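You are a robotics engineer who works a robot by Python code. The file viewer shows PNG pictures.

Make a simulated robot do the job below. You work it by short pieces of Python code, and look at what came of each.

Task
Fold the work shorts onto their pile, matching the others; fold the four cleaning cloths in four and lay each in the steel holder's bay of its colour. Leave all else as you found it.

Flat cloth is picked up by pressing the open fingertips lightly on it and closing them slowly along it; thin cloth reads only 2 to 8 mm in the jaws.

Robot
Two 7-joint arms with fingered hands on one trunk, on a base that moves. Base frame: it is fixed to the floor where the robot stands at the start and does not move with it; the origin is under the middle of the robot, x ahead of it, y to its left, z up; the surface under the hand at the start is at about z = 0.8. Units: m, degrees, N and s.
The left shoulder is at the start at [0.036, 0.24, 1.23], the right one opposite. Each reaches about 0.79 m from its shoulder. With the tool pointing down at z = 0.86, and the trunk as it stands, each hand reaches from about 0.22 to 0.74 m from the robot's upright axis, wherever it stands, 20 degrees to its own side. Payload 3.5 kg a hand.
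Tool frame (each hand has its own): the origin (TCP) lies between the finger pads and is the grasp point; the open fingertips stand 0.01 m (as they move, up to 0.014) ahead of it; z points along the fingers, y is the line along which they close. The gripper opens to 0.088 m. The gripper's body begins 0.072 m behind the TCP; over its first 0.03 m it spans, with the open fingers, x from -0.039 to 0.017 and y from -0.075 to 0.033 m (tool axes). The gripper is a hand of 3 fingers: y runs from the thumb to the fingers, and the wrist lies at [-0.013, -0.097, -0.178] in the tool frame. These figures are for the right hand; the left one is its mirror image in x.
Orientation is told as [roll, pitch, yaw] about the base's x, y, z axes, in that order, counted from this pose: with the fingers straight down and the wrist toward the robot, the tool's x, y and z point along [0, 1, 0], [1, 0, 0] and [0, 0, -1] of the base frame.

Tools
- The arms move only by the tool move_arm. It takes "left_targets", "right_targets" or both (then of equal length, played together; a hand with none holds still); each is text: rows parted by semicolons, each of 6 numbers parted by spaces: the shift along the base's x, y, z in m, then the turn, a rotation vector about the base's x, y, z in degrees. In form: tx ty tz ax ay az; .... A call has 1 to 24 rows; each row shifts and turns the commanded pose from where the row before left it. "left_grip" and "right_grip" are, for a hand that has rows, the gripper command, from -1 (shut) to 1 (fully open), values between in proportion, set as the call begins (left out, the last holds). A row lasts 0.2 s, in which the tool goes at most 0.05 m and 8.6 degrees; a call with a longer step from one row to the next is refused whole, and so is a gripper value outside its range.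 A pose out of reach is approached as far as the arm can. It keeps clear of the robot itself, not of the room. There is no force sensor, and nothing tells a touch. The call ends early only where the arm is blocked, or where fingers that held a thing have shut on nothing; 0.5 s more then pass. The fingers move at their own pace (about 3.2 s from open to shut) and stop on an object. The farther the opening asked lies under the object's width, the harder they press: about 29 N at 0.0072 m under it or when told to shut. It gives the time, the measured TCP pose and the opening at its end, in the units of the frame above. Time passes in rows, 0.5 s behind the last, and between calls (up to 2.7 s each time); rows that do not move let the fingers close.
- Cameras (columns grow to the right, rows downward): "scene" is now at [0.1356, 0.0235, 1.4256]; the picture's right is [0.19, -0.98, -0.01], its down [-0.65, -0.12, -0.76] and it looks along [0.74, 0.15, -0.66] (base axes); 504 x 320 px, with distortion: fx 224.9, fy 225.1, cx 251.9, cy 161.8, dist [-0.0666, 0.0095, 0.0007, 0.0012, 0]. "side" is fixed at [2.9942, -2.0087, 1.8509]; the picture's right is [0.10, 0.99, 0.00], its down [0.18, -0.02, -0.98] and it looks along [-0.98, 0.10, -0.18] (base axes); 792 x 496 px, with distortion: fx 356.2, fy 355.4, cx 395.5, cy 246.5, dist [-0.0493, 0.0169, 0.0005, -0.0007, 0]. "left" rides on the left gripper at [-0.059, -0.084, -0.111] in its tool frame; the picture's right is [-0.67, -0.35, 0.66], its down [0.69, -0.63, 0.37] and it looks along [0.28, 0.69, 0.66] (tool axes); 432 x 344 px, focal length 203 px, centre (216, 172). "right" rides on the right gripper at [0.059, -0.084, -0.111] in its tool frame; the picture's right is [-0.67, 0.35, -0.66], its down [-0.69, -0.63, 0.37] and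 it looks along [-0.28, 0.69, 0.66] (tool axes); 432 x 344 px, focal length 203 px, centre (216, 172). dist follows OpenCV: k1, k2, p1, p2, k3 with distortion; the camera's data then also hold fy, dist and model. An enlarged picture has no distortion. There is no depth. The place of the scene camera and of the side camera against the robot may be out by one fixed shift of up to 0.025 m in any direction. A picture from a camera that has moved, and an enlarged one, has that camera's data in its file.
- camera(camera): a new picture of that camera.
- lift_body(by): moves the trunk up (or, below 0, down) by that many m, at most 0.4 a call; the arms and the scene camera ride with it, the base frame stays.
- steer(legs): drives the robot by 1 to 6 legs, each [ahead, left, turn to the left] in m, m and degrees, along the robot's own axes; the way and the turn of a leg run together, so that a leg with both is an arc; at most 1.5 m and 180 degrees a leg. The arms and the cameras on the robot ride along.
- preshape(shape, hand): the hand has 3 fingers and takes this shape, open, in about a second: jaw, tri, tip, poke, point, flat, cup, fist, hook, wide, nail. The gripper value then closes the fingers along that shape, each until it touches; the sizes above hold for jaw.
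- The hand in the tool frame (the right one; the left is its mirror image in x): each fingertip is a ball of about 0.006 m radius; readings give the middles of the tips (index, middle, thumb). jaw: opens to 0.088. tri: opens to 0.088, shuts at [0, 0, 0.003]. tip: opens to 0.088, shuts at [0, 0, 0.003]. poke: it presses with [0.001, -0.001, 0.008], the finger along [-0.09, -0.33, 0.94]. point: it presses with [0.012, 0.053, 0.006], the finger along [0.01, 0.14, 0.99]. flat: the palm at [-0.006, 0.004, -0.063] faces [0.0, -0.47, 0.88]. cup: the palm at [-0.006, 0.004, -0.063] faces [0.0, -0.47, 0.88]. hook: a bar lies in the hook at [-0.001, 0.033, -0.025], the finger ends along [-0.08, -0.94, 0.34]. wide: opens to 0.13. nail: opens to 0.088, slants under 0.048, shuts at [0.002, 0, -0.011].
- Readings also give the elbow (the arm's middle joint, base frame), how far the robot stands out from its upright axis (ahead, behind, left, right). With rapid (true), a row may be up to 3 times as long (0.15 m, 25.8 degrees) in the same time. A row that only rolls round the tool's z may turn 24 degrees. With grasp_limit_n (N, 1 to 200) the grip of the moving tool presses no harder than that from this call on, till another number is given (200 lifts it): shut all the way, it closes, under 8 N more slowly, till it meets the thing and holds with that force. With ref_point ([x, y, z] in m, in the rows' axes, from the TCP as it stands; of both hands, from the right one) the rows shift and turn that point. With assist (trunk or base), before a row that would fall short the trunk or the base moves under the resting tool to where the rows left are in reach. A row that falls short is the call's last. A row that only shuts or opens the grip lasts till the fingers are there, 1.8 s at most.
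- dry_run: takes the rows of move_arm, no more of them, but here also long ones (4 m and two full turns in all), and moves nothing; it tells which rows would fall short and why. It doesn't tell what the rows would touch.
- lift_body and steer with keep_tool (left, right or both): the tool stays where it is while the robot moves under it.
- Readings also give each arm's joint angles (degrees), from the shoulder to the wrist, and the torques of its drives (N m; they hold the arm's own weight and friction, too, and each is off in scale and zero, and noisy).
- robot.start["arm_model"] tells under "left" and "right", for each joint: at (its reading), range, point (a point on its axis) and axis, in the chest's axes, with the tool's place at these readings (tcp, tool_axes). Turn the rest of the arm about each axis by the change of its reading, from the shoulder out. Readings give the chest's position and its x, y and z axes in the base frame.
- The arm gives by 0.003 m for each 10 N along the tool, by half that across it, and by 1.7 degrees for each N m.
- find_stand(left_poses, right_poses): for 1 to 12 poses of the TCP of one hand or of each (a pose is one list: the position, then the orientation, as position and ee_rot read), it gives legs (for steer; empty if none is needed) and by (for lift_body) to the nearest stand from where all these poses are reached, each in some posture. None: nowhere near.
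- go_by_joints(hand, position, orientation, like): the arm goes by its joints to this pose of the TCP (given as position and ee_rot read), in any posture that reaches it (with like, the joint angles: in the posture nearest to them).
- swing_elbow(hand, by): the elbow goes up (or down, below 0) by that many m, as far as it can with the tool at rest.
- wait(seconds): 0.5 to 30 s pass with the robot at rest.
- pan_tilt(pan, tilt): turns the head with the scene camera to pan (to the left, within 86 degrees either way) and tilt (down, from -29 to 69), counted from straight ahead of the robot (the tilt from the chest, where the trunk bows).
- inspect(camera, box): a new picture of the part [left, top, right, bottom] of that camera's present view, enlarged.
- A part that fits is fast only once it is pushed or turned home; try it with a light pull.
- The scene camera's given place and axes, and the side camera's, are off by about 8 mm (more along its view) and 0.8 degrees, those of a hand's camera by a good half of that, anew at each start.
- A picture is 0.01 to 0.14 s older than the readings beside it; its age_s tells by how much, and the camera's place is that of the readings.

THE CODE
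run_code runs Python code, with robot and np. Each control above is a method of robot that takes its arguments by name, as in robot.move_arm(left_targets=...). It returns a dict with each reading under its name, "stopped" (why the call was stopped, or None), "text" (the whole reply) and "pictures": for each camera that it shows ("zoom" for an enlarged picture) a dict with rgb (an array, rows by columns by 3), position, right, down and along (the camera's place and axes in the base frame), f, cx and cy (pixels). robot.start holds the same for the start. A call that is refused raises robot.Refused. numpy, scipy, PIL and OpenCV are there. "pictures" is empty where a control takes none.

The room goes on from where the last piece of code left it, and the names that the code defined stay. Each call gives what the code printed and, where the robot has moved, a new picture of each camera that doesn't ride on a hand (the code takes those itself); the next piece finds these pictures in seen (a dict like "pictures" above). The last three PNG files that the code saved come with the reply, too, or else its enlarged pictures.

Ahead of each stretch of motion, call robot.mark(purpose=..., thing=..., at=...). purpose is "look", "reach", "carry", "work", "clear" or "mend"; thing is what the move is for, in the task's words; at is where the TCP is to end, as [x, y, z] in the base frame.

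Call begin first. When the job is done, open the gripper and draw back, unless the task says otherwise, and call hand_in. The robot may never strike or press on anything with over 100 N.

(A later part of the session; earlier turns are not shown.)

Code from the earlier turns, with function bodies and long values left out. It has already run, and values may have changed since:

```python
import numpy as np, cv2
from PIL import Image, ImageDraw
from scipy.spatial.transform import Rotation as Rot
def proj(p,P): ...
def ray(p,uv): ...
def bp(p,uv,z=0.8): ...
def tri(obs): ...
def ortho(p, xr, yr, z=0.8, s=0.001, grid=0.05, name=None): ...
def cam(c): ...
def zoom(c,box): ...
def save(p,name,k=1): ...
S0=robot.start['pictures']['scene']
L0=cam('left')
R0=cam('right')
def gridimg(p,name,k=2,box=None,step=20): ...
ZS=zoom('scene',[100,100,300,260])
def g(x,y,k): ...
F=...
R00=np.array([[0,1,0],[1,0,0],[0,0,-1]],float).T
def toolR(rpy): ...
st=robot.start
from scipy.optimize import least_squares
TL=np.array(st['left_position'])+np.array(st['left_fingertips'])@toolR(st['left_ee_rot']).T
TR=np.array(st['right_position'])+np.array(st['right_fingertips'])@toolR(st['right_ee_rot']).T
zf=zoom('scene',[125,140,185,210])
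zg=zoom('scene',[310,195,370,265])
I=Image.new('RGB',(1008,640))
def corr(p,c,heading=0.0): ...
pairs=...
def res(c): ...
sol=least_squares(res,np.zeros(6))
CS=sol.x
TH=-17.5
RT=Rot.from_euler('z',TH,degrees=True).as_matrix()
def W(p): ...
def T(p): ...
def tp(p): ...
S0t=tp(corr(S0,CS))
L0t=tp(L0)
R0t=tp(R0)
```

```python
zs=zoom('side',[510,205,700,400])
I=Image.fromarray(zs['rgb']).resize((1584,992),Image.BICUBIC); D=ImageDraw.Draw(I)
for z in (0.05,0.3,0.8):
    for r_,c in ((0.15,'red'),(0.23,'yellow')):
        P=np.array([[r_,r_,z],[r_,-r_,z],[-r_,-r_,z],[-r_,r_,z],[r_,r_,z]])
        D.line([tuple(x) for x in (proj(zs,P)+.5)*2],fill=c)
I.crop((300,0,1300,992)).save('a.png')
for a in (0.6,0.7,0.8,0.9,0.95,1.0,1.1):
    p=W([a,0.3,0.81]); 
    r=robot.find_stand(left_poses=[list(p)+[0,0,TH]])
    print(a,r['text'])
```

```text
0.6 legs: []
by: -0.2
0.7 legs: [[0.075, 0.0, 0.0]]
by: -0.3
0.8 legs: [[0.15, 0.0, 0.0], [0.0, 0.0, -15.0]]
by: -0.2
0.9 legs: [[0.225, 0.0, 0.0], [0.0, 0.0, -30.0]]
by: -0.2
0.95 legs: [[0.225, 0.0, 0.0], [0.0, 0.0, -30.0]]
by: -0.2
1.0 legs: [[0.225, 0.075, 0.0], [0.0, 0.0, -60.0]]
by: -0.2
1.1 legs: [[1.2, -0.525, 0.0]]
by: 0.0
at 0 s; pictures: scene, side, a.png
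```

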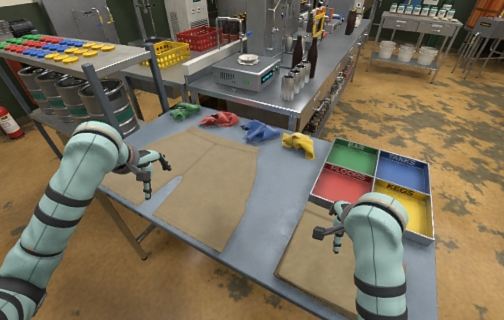

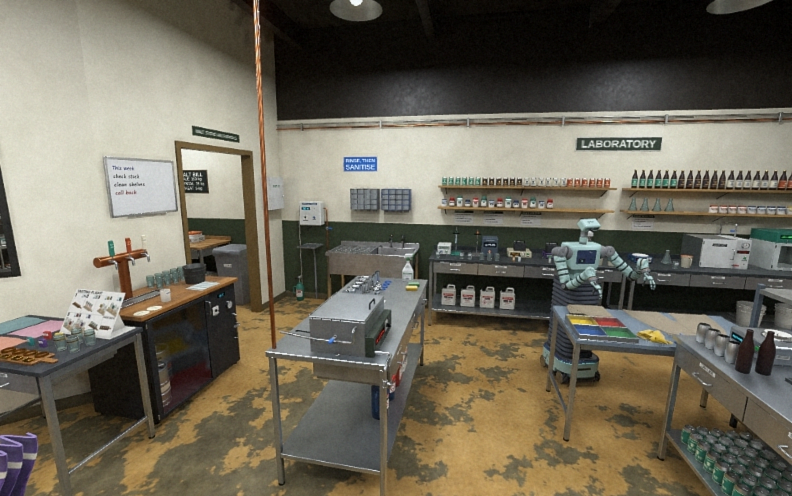

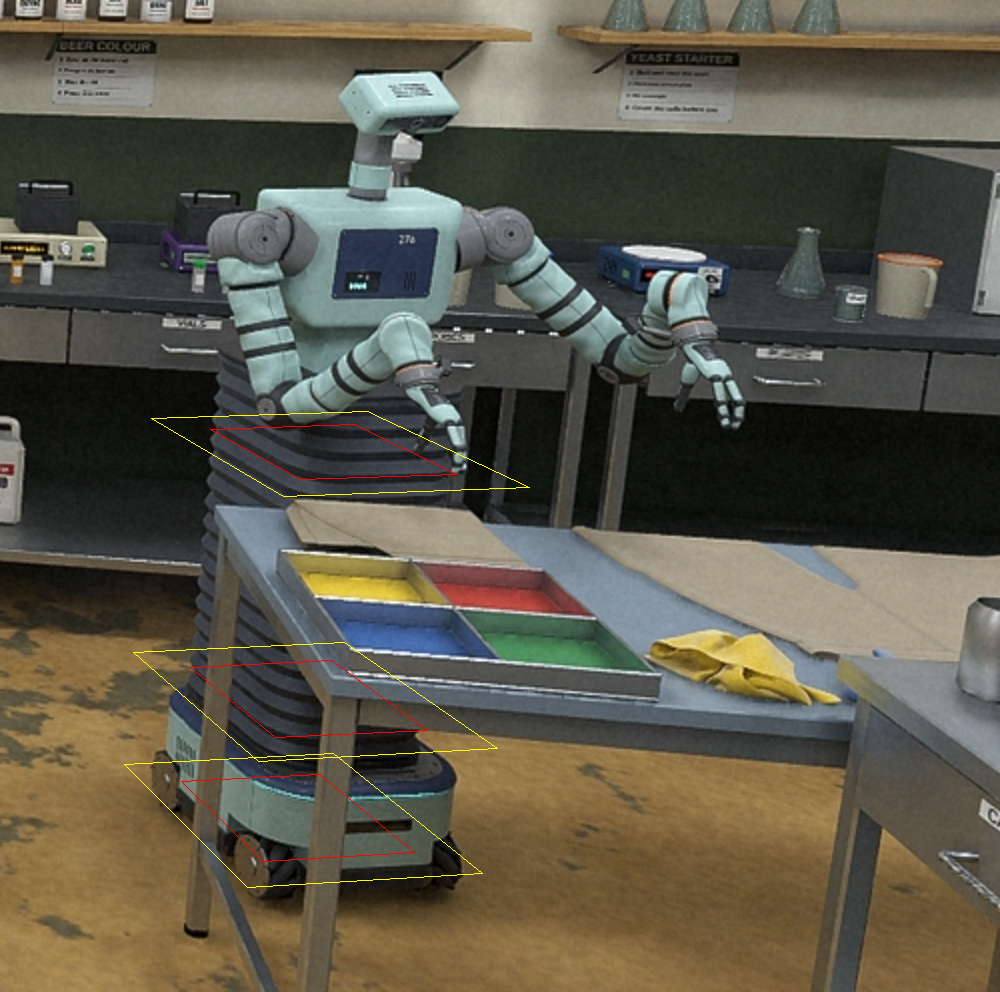

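```python
AM=robot.start['arm_model']
def rodr(ax,a):
    K=np.array([[0,-ax[2],ax[1]],[ax[2],0,-ax[0]],[-ax[1],ax[0],0]]); return np.eye(3)+np.sin(a)*K+(1-np.cos(a))*K@K
MOD={}
for h in AM:
    m=AM[h]; ax=np.array(m['axis']); ax/=np.linalg.norm(ax,axis=1)[:,None]
    MOD[h]=dict(at=np.radians(m['at']),rg=np.radians(m['range']),pt=np.array(m['point']),ax=ax,tcp=np.array(m['tcp']),R=np.array(m['tool_axes']).T)
def fk(h,q):
    m=MOD[h]; R=np.eye(3); t=np.zeros(3); pts=[];axs=[]
    for i in range(7):
        pts.append(R@m['pt'][i]+t); axs.append(R@m['ax'][i])
        Ri=rodr(m['ax'][i],q[i]-m['at'][i]); ti=m['pt'][i]-Ri@m['pt'][i]
        t=R@ti+t; R=R@Ri
    return R@m['tcp']+t,R@m['R'],np.array(pts),np.array(axs)
def ik(h,p,R,q0,it=60,marg=3):
    m=MOD[h]; q=q0.copy(); lo=m['rg'][:,0]+np.radians(marg); hi=m['rg'][:,1]-np.radians(marg)
    for _ in range(it):
        pc,Rc,pts,axs=fk(h,q)
        e=np.concatenate([p-pc,0.2*Rot.from_matrix(R@Rc.T).as_rotvec()])
        if np.linalg.norm(e)<3e-4: break
        J=np.concatenate([np.cross(axs,pc-pts).T,0.2*axs.T])
        w=np.ones(7)
        for _2 in range(2):
            Jw=J*w; dq=w*(Jw.T@np.linalg.solve(Jw@Jw.T+1e-4*np.eye(6),e))
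            w=np.where(((q<=lo+1e-6)&(dq<0))|((q>=hi-1e-6)&(dq>0)),0,w)
        s=np.abs(dq).max()
        if s>0.3: dq*=0.3/s
        q=np.clip(q+dq,lo,hi)
    return q,np.linalg.norm(e)
def chestT(a,b,hd,z=1.23,pitch=3.56,dx=-0.006):
    Rz=Rot.from_euler('z',hd,degrees=True).as_matrix()
    return np.array([a,b,z])+Rz@np.array([dx,0,0]), Rz@Rot.from_euler('y',pitch,degrees=True).as_matrix()
for h in ('left','right'):
    p,R,pts,axs=fk(h,MOD[h]['at']); print(h,p,np.linalg.norm(np.diff(pts,axis=0),axis=1),(pts-p)@R)
# where a point-down tool reaches
for z in (1.23,1.13,1.03):
    c,Rc=chestT(0,0,0,z)
    print('z',z)
    for x in np.arange(0.8,0.19,-0.05):
        row=''
        for y in np.arange(0.6,-0.41,-0.05):
            q,e=ik('left',Rc.T@(np.array([x,y,0.81])-c),Rc.T@R00,MOD['left']['at'])
            row+='#' if e<1e-3 else '.'
        print('%.2f'%x,row)
```

```text
left [ 0.483   0.3145 -0.1821] [0.0673 0.0904 0.2127 0.096  0.1944 0.055 ] [[-0.1423 -0.4327 -0.2118]
 [-0.0754 -0.425  -0.2127]
 [-0.018  -0.3975 -0.1485]
 [ 0.1131 -0.3059 -0.0082]
 [ 0.0907 -0.2245 -0.0537]
 [ 0.0127 -0.0969 -0.1779]
 [ 0.0127 -0.0638 -0.134 ]]
right [ 0.474  -0.1266 -0.2513] [0.0674 0.0903 0.2127 0.0959 0.1943 0.055 ] [[-0.0475 -0.4199 -0.2789]
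 [-0.1146 -0.4132 -0.2795]
 [-0.1045 -0.391  -0.1925]
 [-0.073  -0.3123  0.0026]
 [-0.0491 -0.2303 -0.0412]
 [-0.0127 -0.0969 -0.1778]
 [-0.0126 -0.0638 -0.1339]]
z 1.23
0.80 .....................
0.75 .....................
0.70 .....................
0.65 ....########.........
0.60 ..############.......
0.55 .##############......
0.50 ################.....
0.45 ################.....
0.40 #################....
0.35 #################....
0.30 #################....
0.25 #################....
0.20 #################....
z 1.13
0.80 .....................
0.75 .....................
0.70 .....######..........
0.65 ...###########.......
0.60 .##############......
0.55 ################.....
0.50 #################....
0.45 #################....
0.40 #################....
0.35 ##################...
0.30 ######....#######....
0.25 #####......######....
0.20 ####........####.....
z 1.03
0.80 .....................
0.75 .....................
0.70 ....########.........
0.65 ..############.......
0.60 .###############.....
0.55 #################....
0.50 #################....
0.45 ##################...
0.40 ##################...
0.35 ######.....#######...
0.30 #####........#####...
0.25 ####..........####...
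0.20 ###............##....
at 0 s; pictures: none, as the robot has not moved
```

```python
z1=zoom('left',[330,190,420,260]); save(z1,'a.png',2)
z2=zoom('scene',[235,112,325,168]); save(z2,'b.png',2)
z3=zoom('scene',[160,88,250,144]); save(z3,'c.png',2)
```

```text
at 0 s; pictures: a.png, b.png, c.png
```

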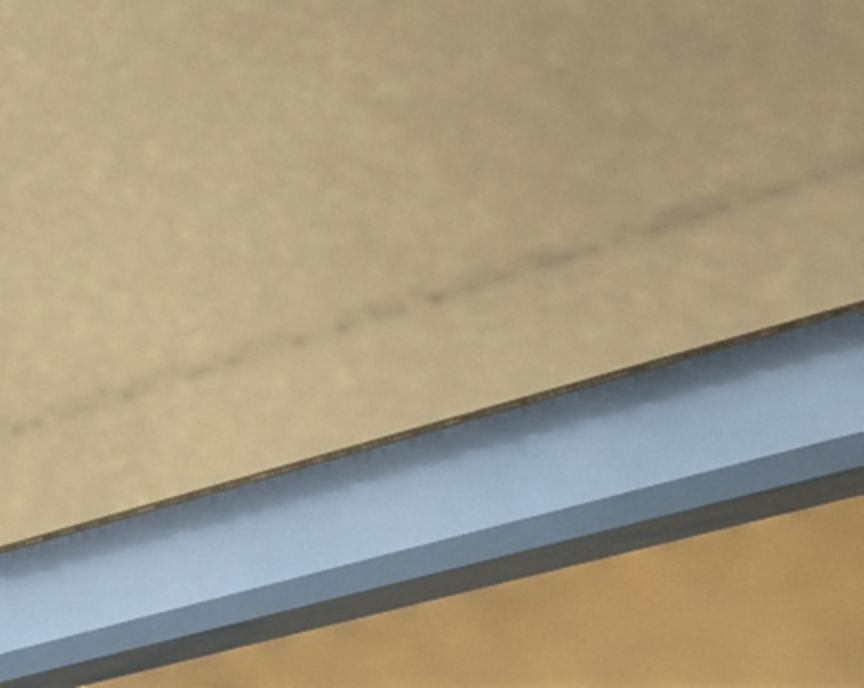

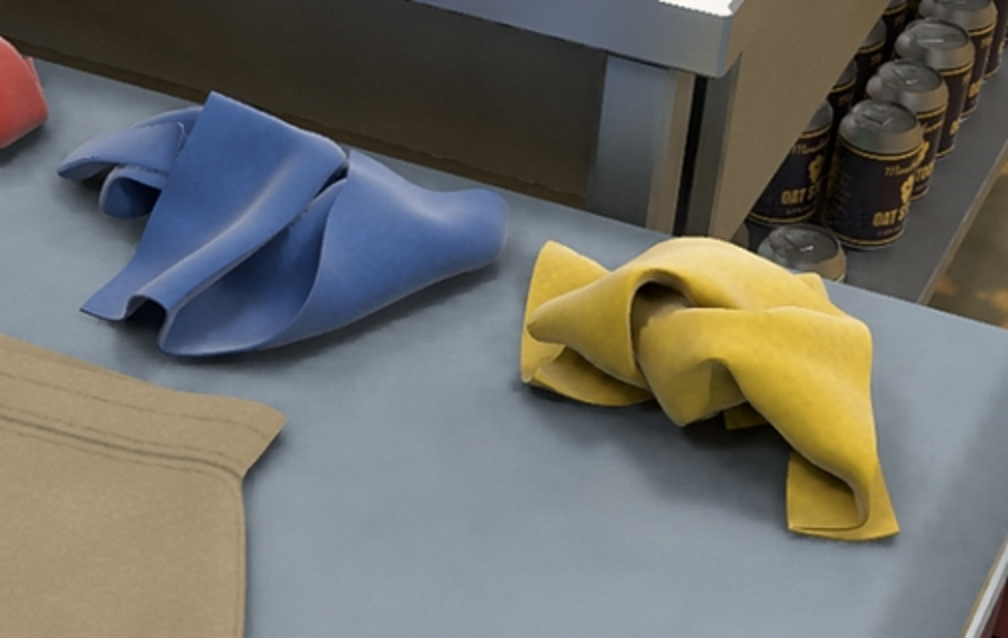

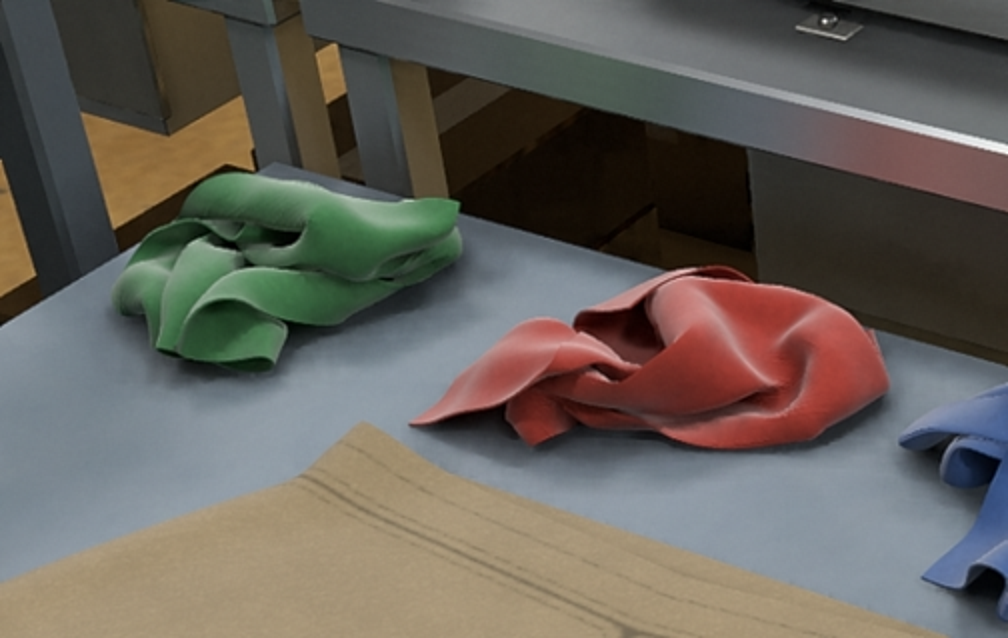

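```python
ZSt=tp(corr(ZS,CS))
print('leg foot',bp(ZSt,g(292,630,2),0.0))
zr=zoom('scene',[0,20,200,200]); gridimg(zr,'a.png',2)
zrt=tp(corr(zr,CS))
SD=robot.start['pictures']['side']
zq=zoom('side',[640,240,792,400]); gridimg(zq,'b.png',2,box=[100,0,700,496])
zl=zoom('left',[0,60,190,344]); save(zl,'c.png',2)
```

```text
leg foot [0.348  0.9761 0.    ]
at 0 s; pictures: a.png, b.png, c.png
```

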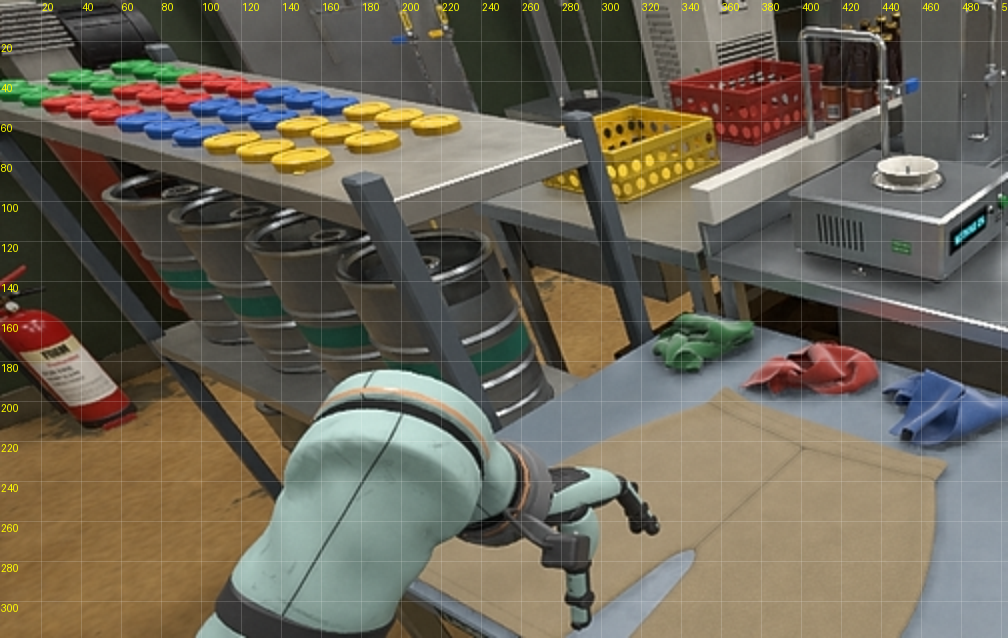

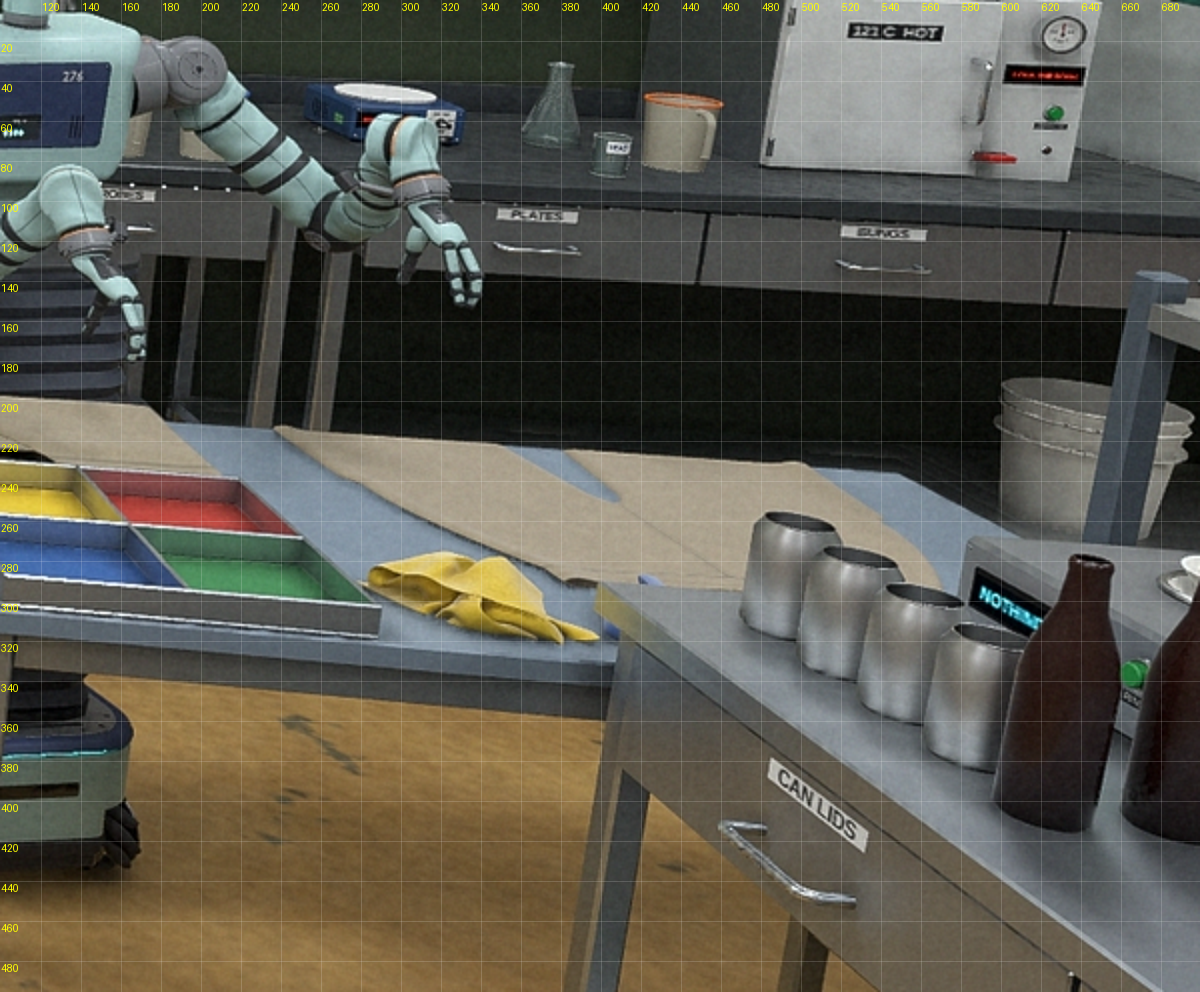

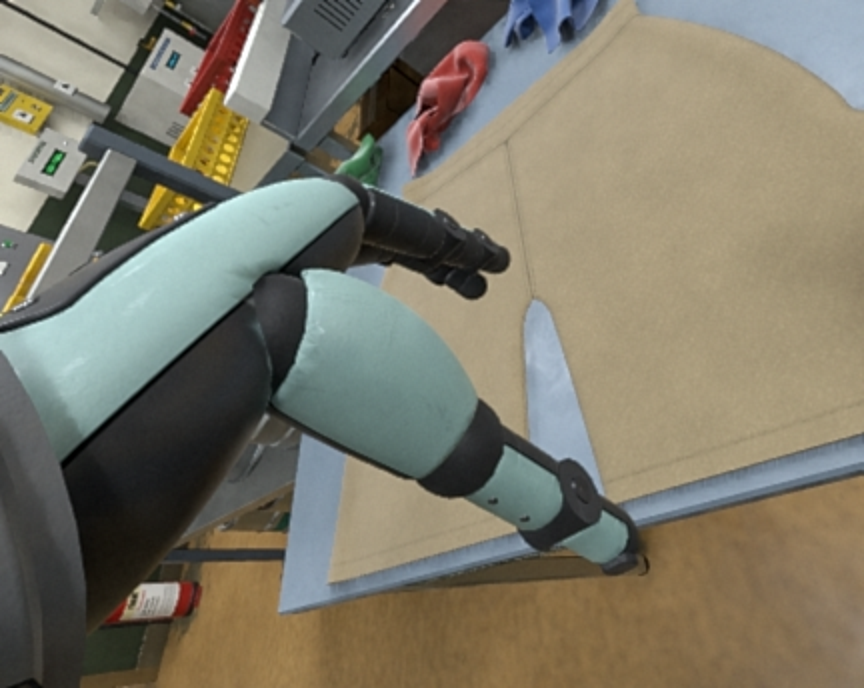

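```python
print('near post',tri([(zrt,g(363,178,2)),(tp(zq),g(1160,275,2)+[100,0])]))
print('far post',tri([(zrt,g(578,117,2)),(tp(zl),g(88,137,2))]))
def HR(yaw=0,tilt=0,side=0,lean=None):
    # hand orientation in table frame: yaw about z; then tilt (fingers point to +a) ; side (fingers point to +b)
    R=Rot.from_euler('z',yaw,degrees=True).as_matrix()@R00
    return Rot.from_rotvec(np.radians([side,-tilt,0])).as_matrix()@R
def solveposes(h,poses,stand,q0=None):
    c,Rc=chestT(*stand); q=MOD[h]['at'].copy() if q0 is None else q0; out=[]
    for p,R in poses:
        q,e=ik(h,Rc.T@(np.array(p)-c),Rc.T@R,q); pts=fk(h,q)[2]@Rc.T+c
        out.append((e,q.copy(),pts))
    return out
def show(h,poses,stand):
    for (e,q,pts),(p,R) in zip(solveposes(h,poses,stand),poses):
        print('  ',h,np.array(p),'err %.3f'%e,np.round(np.degrees(q)),'elbow',np.round(pts[3],2),'wrist',np.round(pts[5],2))
for z in (1.23,1.15):
  for stand in [(0.14,0.70,0,z),(0.12,0.70,-15,z)]:
    print(stand)
    show('left',[([0.80,0.77,0.81],HR(0))],stand)
    for t in (25,35): show('left',[([0.80,0.77,0.81],HR(-90,t))],stand)
    show('right',[([0.38,0.885,0.81],HR(90))],stand)
    show('right',[([0.38,0.885,0.81],HR(90,0,20))],stand)
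```

```text
near post (array([0.6037, 1.0732, 1.1372]), [array([0.7, 1.1]), array([ 0.5, -1. ])])
far post (array([0.9162, 1.0578, 1.1414]), [array([-0.6, -0.1]), array([ 0.5, -0.4])])
(0.14, 0.7, 0, 1.23)
   left [0.8  0.77 0.81] err 0.001 [ 68.  -1. -34.  11.  30. -41.  45.] elbow [0.45 0.86 1.11] wrist [0.7  0.78 0.99]
   left [0.8  0.77 0.81] err 0.027 [  67.    5.  -27.    6.  100.  -53. -103.] elbow [0.46 0.89 1.11] wrist [0.71 0.86 0.98]
   left [0.8  0.77 0.81] err 0.001 [  63.    6.  -29.   11.  103.  -45. -114.] elbow [0.46 0.9  1.1 ] wrist [0.71 0.87 0.96]
   right [0.38  0.885 0.81 ] err 0.000 [ 25.  -6. -60.  89.  51. -80.   2.] elbow [0.29 0.52 0.95] wrist [0.39 0.79 0.99]
   right [0.38  0.885 0.81 ] err 0.000 [ 25.   6. -65.  92.  56. -47. -15.] elbow [0.3  0.46 0.95] wrist [0.39 0.73 0.94]
(0.12, 0.7, -15, 1.23)
   left [0.8  0.77 0.81] err 0.000 [ 44.  18. -19.  52.  26. -65.  55.] elbow [0.45 0.91 1.03] wrist [0.7  0.78 0.99]
   left [0.8  0.77 0.81] err 0.000 [ 47.  24. -16.  38.  87. -60. -81.] elbow [0.47 0.94 1.05] wrist [0.74 0.87 0.98]
   left [0.8  0.77 0.81] err 0.000 [ 41.  29. -26.  50.  87. -45. -84.] elbow [0.45 0.97 1.04] wrist [0.71 0.87 0.96]
   right [0.38  0.885 0.81 ] err 0.000 [ 31. -16. -64.  73.  58. -77. -11.] elbow [0.24 0.54 0.98] wrist [0.39 0.79 0.99]
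   right [0.38  0.885 0.81 ] err 0.000 [ 32.  -5. -69.  77.  73. -49. -31.] elbow [0.25 0.49 0.97] wrist [0.39 0.73 0.94]
(0.14, 0.7, 0, 1.15)
   left [0.8  0.77 0.81] err 0.000 [ 60.   9. -31.  47.  35. -71.  56.] elbow [0.45 0.92 1.  ] wrist [0.7  0.78 0.99]
   left [0.8  0.77 0.81] err 0.000 [ 63.  12. -23.  32.  87. -66. -76.] elbow [0.46 0.93 1.02] wrist [0.74 0.87 0.98]
   left [0.8  0.77 0.81] err 0.000 [ 56.  18. -32.  48.  85. -54. -75.] elbow [0.44 0.97 0.99] wrist [0.71 0.87 0.96]
   right [0.38  0.885 0.81 ] err 0.000 [  24.  -11.  -54.   99.   56. -101.   10.] elbow [0.28 0.55 0.88] wrist [0.39 0.79 0.99]
   right [0.38  0.885 0.81 ] err 0.000 [ 22.   2. -57. 105.  57. -68.  -5.] elbow [0.28 0.48 0.87] wrist [0.39 0.73 0.94]
(0.12, 0.7, -15, 1.15)
   left [0.8  0.77 0.81] err 0.000 [ 45.  22. -17.  66.  35. -83.  60.] elbow [0.46 0.93 0.96] wrist [0.7  0.78 0.99]
   left [0.8  0.77 0.81] err 0.000 [ 45.  29. -14.  57.  84. -72. -62.] elbow [0.47 0.96 0.98] wrist [0.74 0.87 0.98]
   left [0.8  0.77 0.81] err 0.000 [ 40.  33. -20.  67.  80. -58. -65.] elbow [0.45 0.99 0.96] wrist [0.71 0.87 0.96]
   right [0.38  0.885 0.81 ] err 0.000 [ 30. -20. -58.  85.  61. -96.  -0.] elbow [0.24 0.56 0.9 ] wrist [0.39 0.79 0.99]
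   right [0.38  0.885 0.81 ] err 0.000 [ 29.  -8. -60.  91.  69. -69. -17.] elbow [0.24 0.5  0.88] wrist [0.39 0.73 0.94]
at 0 s; pictures: none, as the robot has not moved
```

```python
for z in (1.23,1.17):
  for stand in [(0.13,0.64,15,z),(0.12,0.64,22,z)]:
    print(stand)
    for t in (0,15,25): show('right',[([0.795,0.765,0.81],HR(90,t))],stand)
    show('left',[([0.385,0.885,0.81],HR(-90)),([0.385,0.74,0.98],HR(-90,0,10))],stand)
    s2=(stand[0],stand[1]-0.30,stand[2],z)
    show('left',[([0.385,0.44,0.98],HR(-90,0,10)),([0.385,0.30,0.82],HR(-90,0,30))],s2)
    show('right',[([0.795,0.415,0.82],HR(90,15,30))],s2)
```

```text
(0.13, 0.64, 15, 1.23)
   right [0.795 0.765 0.81 ] err 0.069 [ 61.   6. -19.  24.  77. -66. -53.] elbow [0.48 0.52 1.09] wrist [0.72 0.65 1.  ]
   right [0.795 0.765 0.81 ] err 0.051 [ 69.   1. -33.   5.  94. -48. -78.] elbow [0.48 0.56 1.12] wrist [0.71 0.66 0.98]
   right [0.795 0.765 0.81 ] err 0.032 [ 63.   8. -53.  22.  98. -36. -73.] elbow [0.48 0.52 1.09] wrist [0.7  0.66 0.97]
   left [0.385 0.885 0.81 ] err 0.000 [   8.   31.  -20.  107.  102. -108.  -40.] elbow [0.12 1.03 0.97] wrist [0.4  0.98 0.99]
   left [0.385 0.74  0.98 ] err 0.000 [  42.   28.  -44.  130.  109. -119.   23.] elbow [0.28 1.03 1.03] wrist [0.4  0.8  1.17]
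   left [0.385 0.44  0.98 ] err 0.000 [  40.   25.  -41.  130.  110. -125.   24.] elbow [0.28 0.72 1.02] wrist [0.4  0.5  1.17]
   left [0.385 0.3   0.82 ] err 0.000 [  36.   -5.  -66.   90.   71. -120.   19.] elbow [0.27 0.55 0.98] wrist [0.4  0.29 1.02]
   right [0.795 0.415 0.82 ] err 0.043 [ 52.  13. -19.  24. 125. -62. -99.] elbow [0.48 0.17 1.06] wrist [0.72 0.25 0.93]
(0.12, 0.64, 22, 1.23)
   right [0.795 0.765 0.81 ] err 0.048 [ 58.  14. -21.  27.  84. -64. -54.] elbow [0.5  0.52 1.08] wrist [0.74 0.65 1.  ]
   right [0.795 0.765 0.81 ] err 0.028 [ 67.   9. -29.   7.  94. -50. -78.] elbow [0.5  0.56 1.12] wrist [0.74 0.67 0.98]
   right [0.795 0.765 0.81 ] err 0.000 [ 62.  11. -28.  15.  85. -41. -80.] elbow [0.5  0.55 1.1 ] wrist [0.73 0.67 0.98]
   left [0.385 0.885 0.81 ] err 0.000 [  18.   27.  -26.   99.  102. -110.  -41.] elbow [0.11 1.02 0.97] wrist [0.4  0.98 0.99]
   left [0.385 0.74  0.98 ] err 0.000 [  47.   22.  -47.  122.  110. -119.   17.] elbow [0.26 1.02 1.04] wrist [0.4  0.8  1.17]
   left [0.385 0.44  0.98 ] err 0.000 [  44.   19.  -44.  121.  111. -125.   18.] elbow [0.25 0.7  1.03] wrist [0.4  0.5  1.17]
   left [0.385 0.3   0.82 ] err 0.000 [  38.  -11.  -68.   83.   71. -117.   11.] elbow [0.25 0.54 0.99] wrist [0.4  0.29 1.02]
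   right [0.795 0.415 0.82 ] err 0.028 [  58.   17.   -9.    5.  129.  -70. -108.] elbow [0.51 0.2  1.09] wrist [0.74 0.25 0.93]
(0.13, 0.64, 15, 1.17)
   right [0.795 0.765 0.81 ] err 0.048 [ 68.   6.  -9.  22.  72. -75. -49.] elbow [0.5  0.53 1.06] wrist [0.75 0.65 1.  ]
   right [0.795 0.765 0.81 ] err 0.021 [ 75.   4. -24.   5.  87. -55. -72.] elbow [0.5  0.56 1.09] wrist [0.74 0.67 0.98]
   right [0.795 0.765 0.81 ] err 0.000 [ 65.   8. -30.  26.  77. -49. -63.] elbow [0.49 0.52 1.05] wrist [0.73 0.67 0.98]
   left [0.385 0.885 0.81 ] err 0.000 [  11.   35.  -18.  116.  110. -114.  -27.] elbow [0.13 1.06 0.92] wrist [0.4  0.98 0.99]
   left [0.385 0.74  0.98 ] err 0.000 [  54.   32.  -42.  132.  119. -117.   30.] elbow [0.32 1.04 1.03] wrist [0.4  0.8  1.17]
   left [0.385 0.44  0.98 ] err 0.000 [  50.   27.  -38.  132.  122. -127.   34.] elbow [0.32 0.72 1.  ] wrist [0.4  0.5  1.17]
   left [0.385 0.3   0.82 ] err 0.000 [  45.   -4.  -66.   97.   87. -129.   33.] elbow [0.31 0.56 0.95] wrist [0.4  0.29 1.02]
   right [0.795 0.415 0.82 ] err 0.013 [ 58.  15. -13.  22. 120. -68. -92.] elbow [0.5  0.17 1.03] wrist [0.76 0.25 0.93]
(0.12, 0.64, 22, 1.17)
   right [0.795 0.765 0.81 ] err 0.030 [ 64.  12.  -3.  26.  73. -77. -49.] elbow [0.51 0.54 1.05] wrist [0.77 0.66 1.  ]
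   right [0.795 0.765 0.81 ] err 0.000 [ 66.  13. -15.  21.  77. -62. -62.] elbow [0.51 0.54 1.06] wrist [0.76 0.67 0.99]
   right [0.795 0.765 0.81 ] err 0.000 [ 55.  18. -27.  44.  71. -54. -52.] elbow [0.5  0.5  1.01] wrist [0.73 0.67 0.98]
   left [0.385 0.885 0.81 ] err 0.000 [  21.   31.  -25.  108.  111. -116.  -28.] elbow [0.12 1.04 0.92] wrist [0.4  0.98 0.99]
   left [0.385 0.74  0.98 ] err 0.000 [  58.   25.  -45.  123.  120. -118.   24.] elbow [0.29 1.03 1.03] wrist [0.4  0.8  1.17]
   left [0.385 0.44  0.98 ] err 0.000 [  54.   21.  -41.  123.  122. -127.   28.] elbow [0.29 0.71 1.01] wrist [0.4  0.5  1.17]
   left [0.385 0.3   0.82 ] err 0.000 [  47.  -10.  -67.   90.   85. -127.   25.] elbow [0.28 0.55 0.96] wrist [0.4  0.29 1.02]
   right [0.795 0.415 0.82 ] err 0.000 [ 52.  22. -10.  28. 120. -69. -89.] elbow [0.51 0.17 1.01] wrist [0.77 0.24 0.92]
at 0 s; pictures: none, as the robot has not moved
```

```python
from scipy.interpolate import PchipInterpolator
from scipy.spatial.transform import Slerp
ST=dict(robot.start); CMD={}
def meas(h,s=None):
    s=s or ST
    return T(s[h+'_position']), RT.T@toolR(s[h+'_ee_rot'])
def sync(hs=('left','right')):
    for h in hs: CMD[h]=meas(h)
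sync()
def base(s=None):
    s=s or ST; x,y,hd=s['robot x, y, heading']; p=T([x,y,0]); return p[0],p[1],hd-TH
def status():
    print('t %.1f'%ST['t'],'base',np.round(base(),3),'chest z',ST['chest position'][2],'stopped',ST['stopped'])
    for h in ('left','right'):
        p,R=meas(h); d=p-CMD[h][0]; a=np.degrees(Rot.from_matrix(R@CMD[h][1].T).magnitude())
        print(' ',h,p,'off',np.round(d*1000,1),'%.1fdeg'%a,'w',ST[h+'_grip_width'],'elbow',np.round(T(ST[h+'_elbow']),3),'q',ST[h+'_joint angles'])
def tips(h):
    p,R=meas(h); return p+np.array(ST[h+'_fingertips'])@R.T
def upd(r):
    global ST
    ST={**ST,**r}; return r
def gv(w): return float(np.clip(2*w/0.088-1,-1,1))
def plan(L=None,R=None,v=0.04,w=8.0,n=None,ease=True):
    wp={}
    for h,x in (('left',L),('right',R)):
        if x is not None:
            cur=CMD[h]; l=[cur]
            for p,Rm in x: l.append((np.array(l[-1][0] if p is None else p,float),l[-1][1] if Rm is None else Rm))
            wp[h]=l
    K=len(next(iter(wp.values())))
    vs=np.broadcast_to(v,(K-1,))
    seg=[max(max(np.linalg.norm(l[i+1][0]-l[i][0])/vs[i],np.degrees(Rot.from_matrix(l[i+1][1]@l[i][1].T).magnitude())/w,1e-3) for l in wp.values()) for i in range(K-1)]
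    s=np.concatenate([[0],np.cumsum(seg)])
    N=n or int(np.ceil(s[-1]+(1.0 if ease else 0)))
    while True:
        wt=np.ones(N)
        if ease and N>2: wt[0]=wt[-1]=0.5
        ss=np.clip(np.concatenate([[0],np.cumsum(wt)])/wt.sum()*s[-1],0,s[-1])
        out={}; ok=True
        for h,l in wp.items():
            P=PchipInterpolator(s,np.array([a[0] for a in l]))(ss) if K>2 else l[0][0]+np.outer(ss/s[-1],l[1][0]-l[0][0])
            Rs=Slerp(s,Rot.from_matrix([a[1] for a in l]))(ss)
            out[h]=[(P[i],Rs[i].as_matrix()) for i in range(1,N+1)]
            if np.linalg.norm(np.diff(P,axis=0),axis=1).max()>0.0495 or np.degrees((Rs[1:]*Rs[:-1].inv()).magnitude()).max()>8.5: ok=False
        if ok: return out
        N+=1
def rows(h,poses,start=None):
    p0,R0_=start or CMD[h]; o=[]
    for p,Rm in poses:
        d=W(p-p0); rv=W(np.degrees(Rot.from_matrix(Rm@R0_.T).as_rotvec()))
        o.append('%.5f %.5f %.5f %.3f %.3f %.3f'%(*d,*rv)); p0,R0_=p,Rm
    return '; '.join(o)
def dry(pl):
    N=len(next(iter(pl.values()))); k=int(np.ceil(N/24))
    idx=list(range(N-1,-1,-k))[::-1]
    r=robot.dry_run(**{h+'_targets':rows(h,[x[i] for i in idx]) for h,x in pl.items()}); print(N,'rows; dry:',r['text']); return r
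def run(pl,lw=None,rw=None,quiet=False,**kw):
    N=len(next(iter(pl.values()))); k=int(np.ceil(N/24)); m=int(np.ceil(N/k))
    for i in range(0,N,m):
        a={h+'_targets':rows(h,x[i:i+m]) for h,x in pl.items()}
        if lw is not None: a['left_grip']=gv(lw)
        if rw is not None: a['right_grip']=gv(rw)
        r=upd(robot.move_arm(**a,**kw))
        for h,x in pl.items(): CMD[h]=x[i:i+m][-1]
        if r['stopped']:
            print('STOPPED',r['text']); sync(list(pl)); raise RuntimeError('stopped')
    if not quiet: status()
    return r
def mark(purpose,thing,at): robot.mark(purpose=purpose,thing=thing,at=[float(x) for x in W(at)])
def reframe(pose,frm,to):
    # pose as it will be at stand `frm` -> the same arm pose at stand `to`
    Rz=Rot.from_euler('z',to[2]-frm[2],degrees=True).as_matrix()
    return Rz@(np.array(pose[0])-[frm[0],frm[1],0])+[to[0],to[1],0], Rz@pose[1]
def leg_to(a,b,hd,frm=None):
    a0,b0,h0=frm or base(); d=np.array([a-a0,b-b0]); dh=hd-h0
    hm=np.radians(h0+dh/2); k=1 if abs(dh)<1e-6 else np.radians(dh/2)/np.sin(np.radians(dh/2))
    return [float(k*(d[0]*np.cos(hm)+d[1]*np.sin(hm))),float(k*(-d[0]*np.sin(hm)+d[1]*np.cos(hm))),float(dh)]
def scene(box=None):
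    p=cam('scene') if box is None else zoom('scene',box)
    return tp(corr(p,CS,ST['robot x, y, heading'][2]))
def hand(h,box=None): return tp(cam(h) if box is None else zoom(h,box))
S1=(0.135,0.64,22)
gl=reframe(([0.39,0.86,0.98],HR(-90)),S1,base()); gr=reframe(([0.72,0.70,1.0],HR(90,15)),S1,base())
pl=plan(L=[gl],R=[gr]); dry(pl); print(gl[0],gr[0],leg_to(*S1))
```

```text
15 rows; dry: every row is in reach
left fingertips at the last pose, as now bent (base frame): [[0.291, 0.065, 0.98], [0.304, 0.058, 0.979], [0.332, 0.155, 0.98]]
right fingertips at the last pose, as now bent (base frame): [[0.575, -0.115, 0.998], [0.588, -0.119, 1.001], [0.543, -0.209, 1.0]]
[0.2669 0.1985 0.98  ] [0.5846 0.0154 1.    ] [0.3492061579281251, 0.5570870203094466, 4.100000000000001]
at 0 s; pictures: scene, side
```

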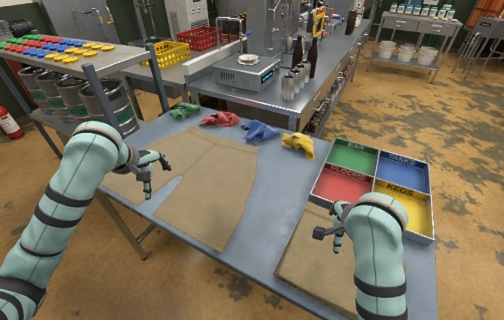

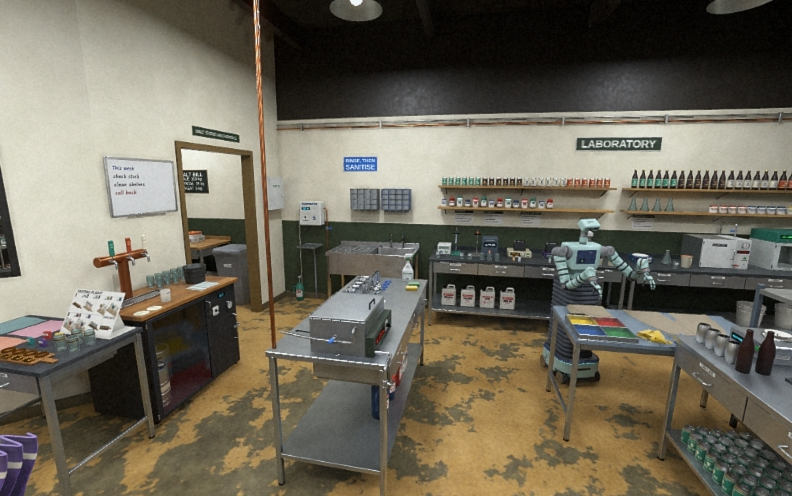

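```python
mark('reach','work shorts',[0.39,0.885,0.81])
run(pl,lw=0.05,rw=0.05)
print(ST['left_fingertips'],ST['right_fingertips'],ST['stands out'])
P1=scene(); save(P1,'a.png',2)
```

```text
t 4.2 base [-0.003 -0.003 17.9  ] chest z 1.2311 stopped None
  left [0.2668 0.197  0.9815] off [-0.1 -1.5  1.5] 0.1deg w 0.0491 elbow [0.073 0.425 1.018] q [30.6, 34.2, -23.6, 123.0, 125.9, -123.4, -2.1]
  right [0.5834 0.0142 1.0011] off [-1.2 -1.2  1.1] 0.4deg w 0.0496 elbow [ 0.344 -0.242  1.042] q [43.0, 25.3, -9.8, 91.3, 83.5, -103.6, -11.2]
[[-0.0052, 0.0312, 0.0029], [0.0092, 0.031, 0.0034], [0.0, -0.0305, 0.0037]] [[0.0052, 0.0311, 0.0027], [-0.0088, 0.0313, 0.0028], [0.0003, -0.0319, 0.0031]] [0.59, 0.23, 0.46, 0.4]
at 4 s; pictures: scene, side, a.png
```

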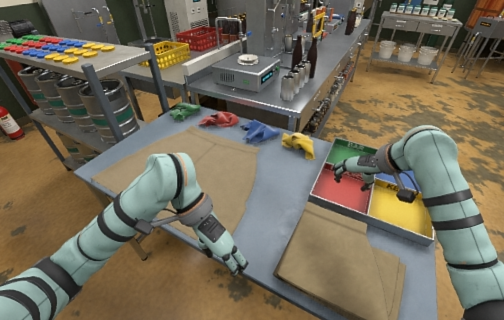

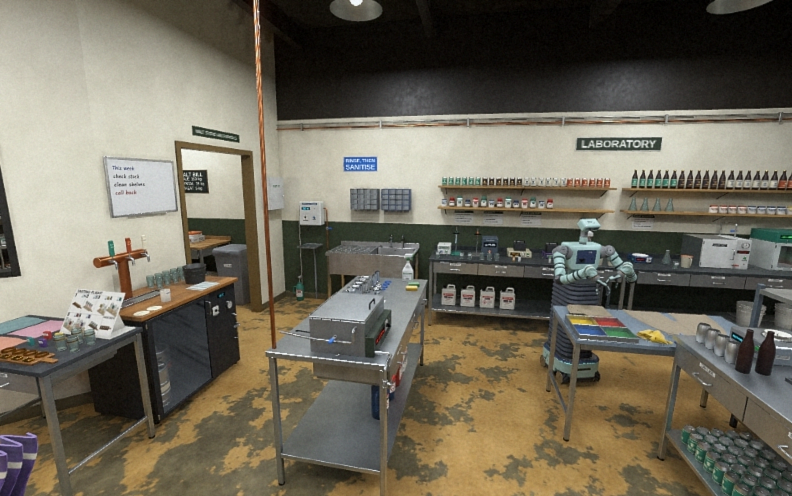

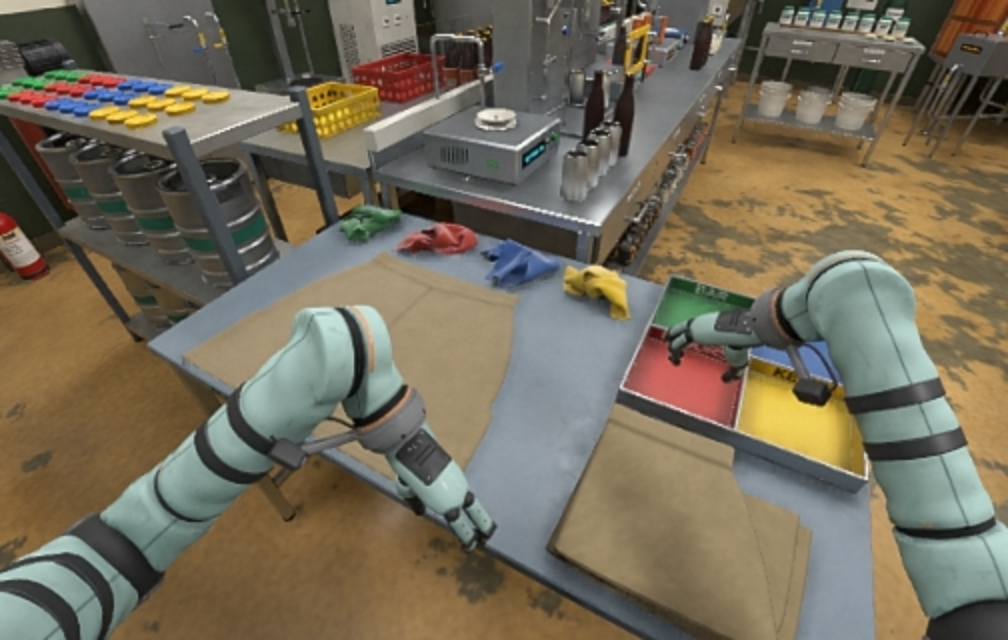

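```python
ZP=scene([265,195,425,320]); save(ZP,'a.png',2)
ortho(ZP,(0.3,0.7),(-0.25,0.18),z=0.83,s=0.0005,name='b.png')
PR=hand('right'); save(PR,'c.png',2)
ZLft=scene([70,110,230,230])
```

```text
at 4 s; pictures: a.png, b.png, c.png
```

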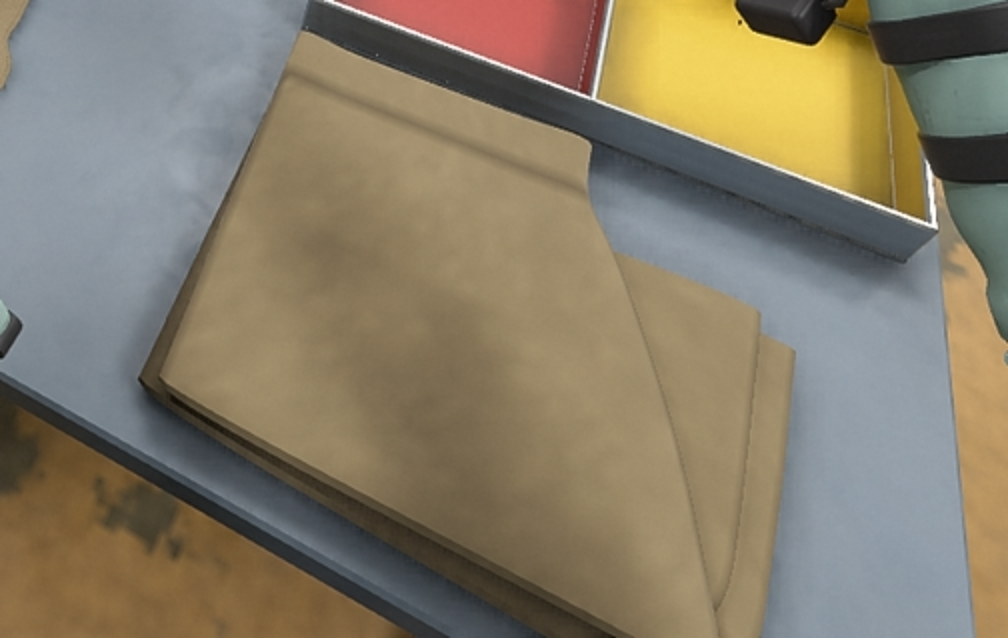

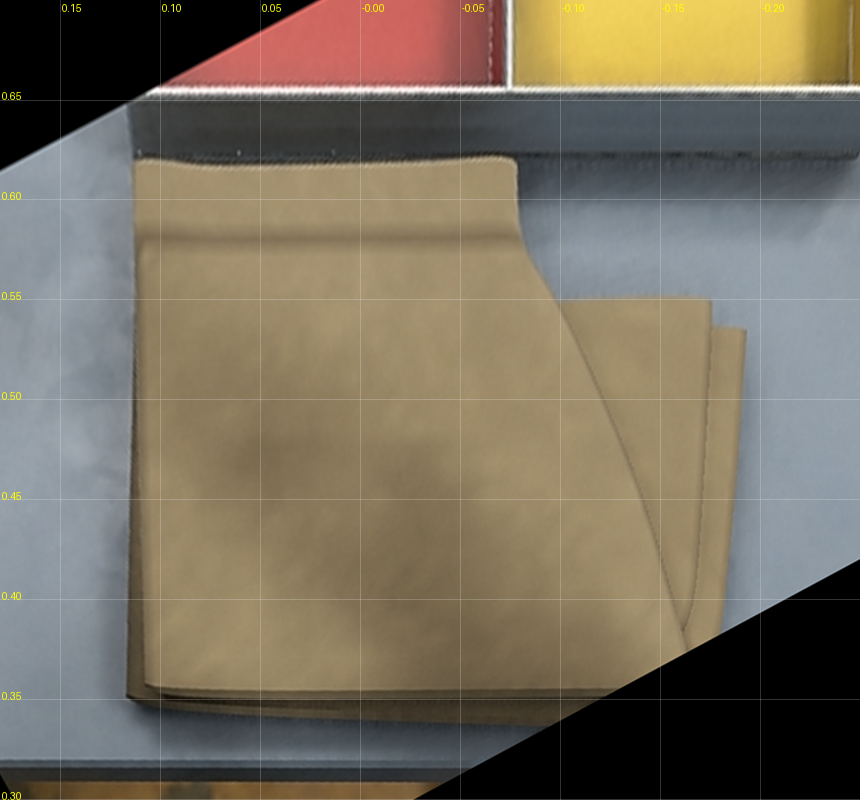

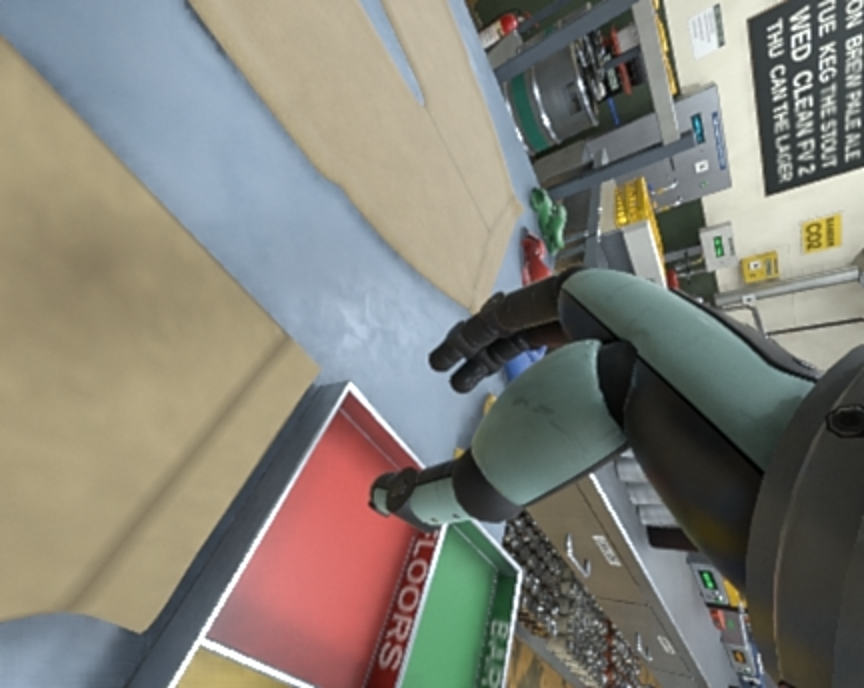

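```python
print(tri([(ZP,g(303,31,2)),(PR,g(319,371,2))]),tri([(ZP,g(590,141,2)),(PR,g(141,632,2))]))
def steer(a,b,hd,**kw):
    b0=base(); r=upd(robot.steer(legs=[leg_to(a,b,hd)],**kw)); sync(); status(); return r
def lift(by,**kw):
    r=upd(robot.lift_body(by=by,**kw)); sync(); status(); return r
r=steer(*S1); print(r['text'])
```

```text
(array([0.6255, 0.113 , 0.8246]), [array([-0.1, -0.7]), array([-0.6, -0. ])]) (array([ 0.6222, -0.075 ,  0.8303]), [array([-1.2, -1.2]), array([-2.2,  1.5])])
t 12.2 base [ 0.136  0.618 22.   ] chest z 1.2311 stopped stopped in leg 1: the robot was blocked (the scanner: something stands in the base's way); the commanded pose is now the measured one
  left [0.3893 0.8365 0.9815] off [0. 0. 0.] 0.0deg w 0.0491 elbow [0.178 1.048 1.018] q [30.6, 34.2, -23.5, 122.9, 126.0, -123.4, -2.2]
  right [0.7196 0.6786 1.0012] off [0. 0. 0.] 0.0deg w 0.0496 elbow [0.502 0.405 1.043] q [43.3, 25.4, -10.0, 90.8, 83.9, -103.9, -11.4]
t: 12.2
left_position: [0.6228, 0.6807, 0.9815]
left_ee_rot: [0.0, -0.2, -107.0]
left_grip_width: 0.0491
left_shape: jaw
left_fingertips: [[-0.0052, 0.0312, 0.0029], [0.0092, 0.031, 0.0034], [0.0, -0.0305, 0.0037]]
left_joint angles: [30.6, 34.2, -23.5, 122.9, 126.0, -123.4, -2.2]
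left_joint torques: [8.32, 3.78, 3.88, 3.42, 0.39, 0.31, -0.02]
left_elbow: [0.485, 0.946, 1.018]
right_position: [0.8903, 0.4308, 1.0012]
right_ee_rot: [-14.8, 0.0, 73.0]
right_grip_width: 0.0496
right_shape: jaw
right_fingertips: [[0.0052, 0.0311, 0.0027], [-0.0088, 0.0313, 0.0028], [0.0003, -0.0319, 0.0031]]
right_joint angles: [43.3, 25.4, -10.0, 90.8, 83.9, -103.9, -11.4]
right_joint torques: [13.0, 4.61, 3.19, 3.79, 0.15, 0.27, 0.02]
right_elbow: [0.6, 0.235, 1.043]
trunk travel left (down, up): [-0.306, 0.148]
robot x, y, heading: [0.3152, 0.5481, 4.5]
stands out: [0.59, 0.26, 0.46, 0.4]
chest position: [0.3092, 0.5478, 1.2311]
chest axes: [[0.995, 0.0781, -0.0618], [-0.0782, 0.9969, -0.0006], [0.0616, 0.0054, 0.9981]]
head pan, tilt: [11.1, 37.5]
stopped in leg 1: the robot was blocked (the scanner: something stands in the base's way); the commanded pose is now the measured one
at 12 s; pictures: scene, side
```

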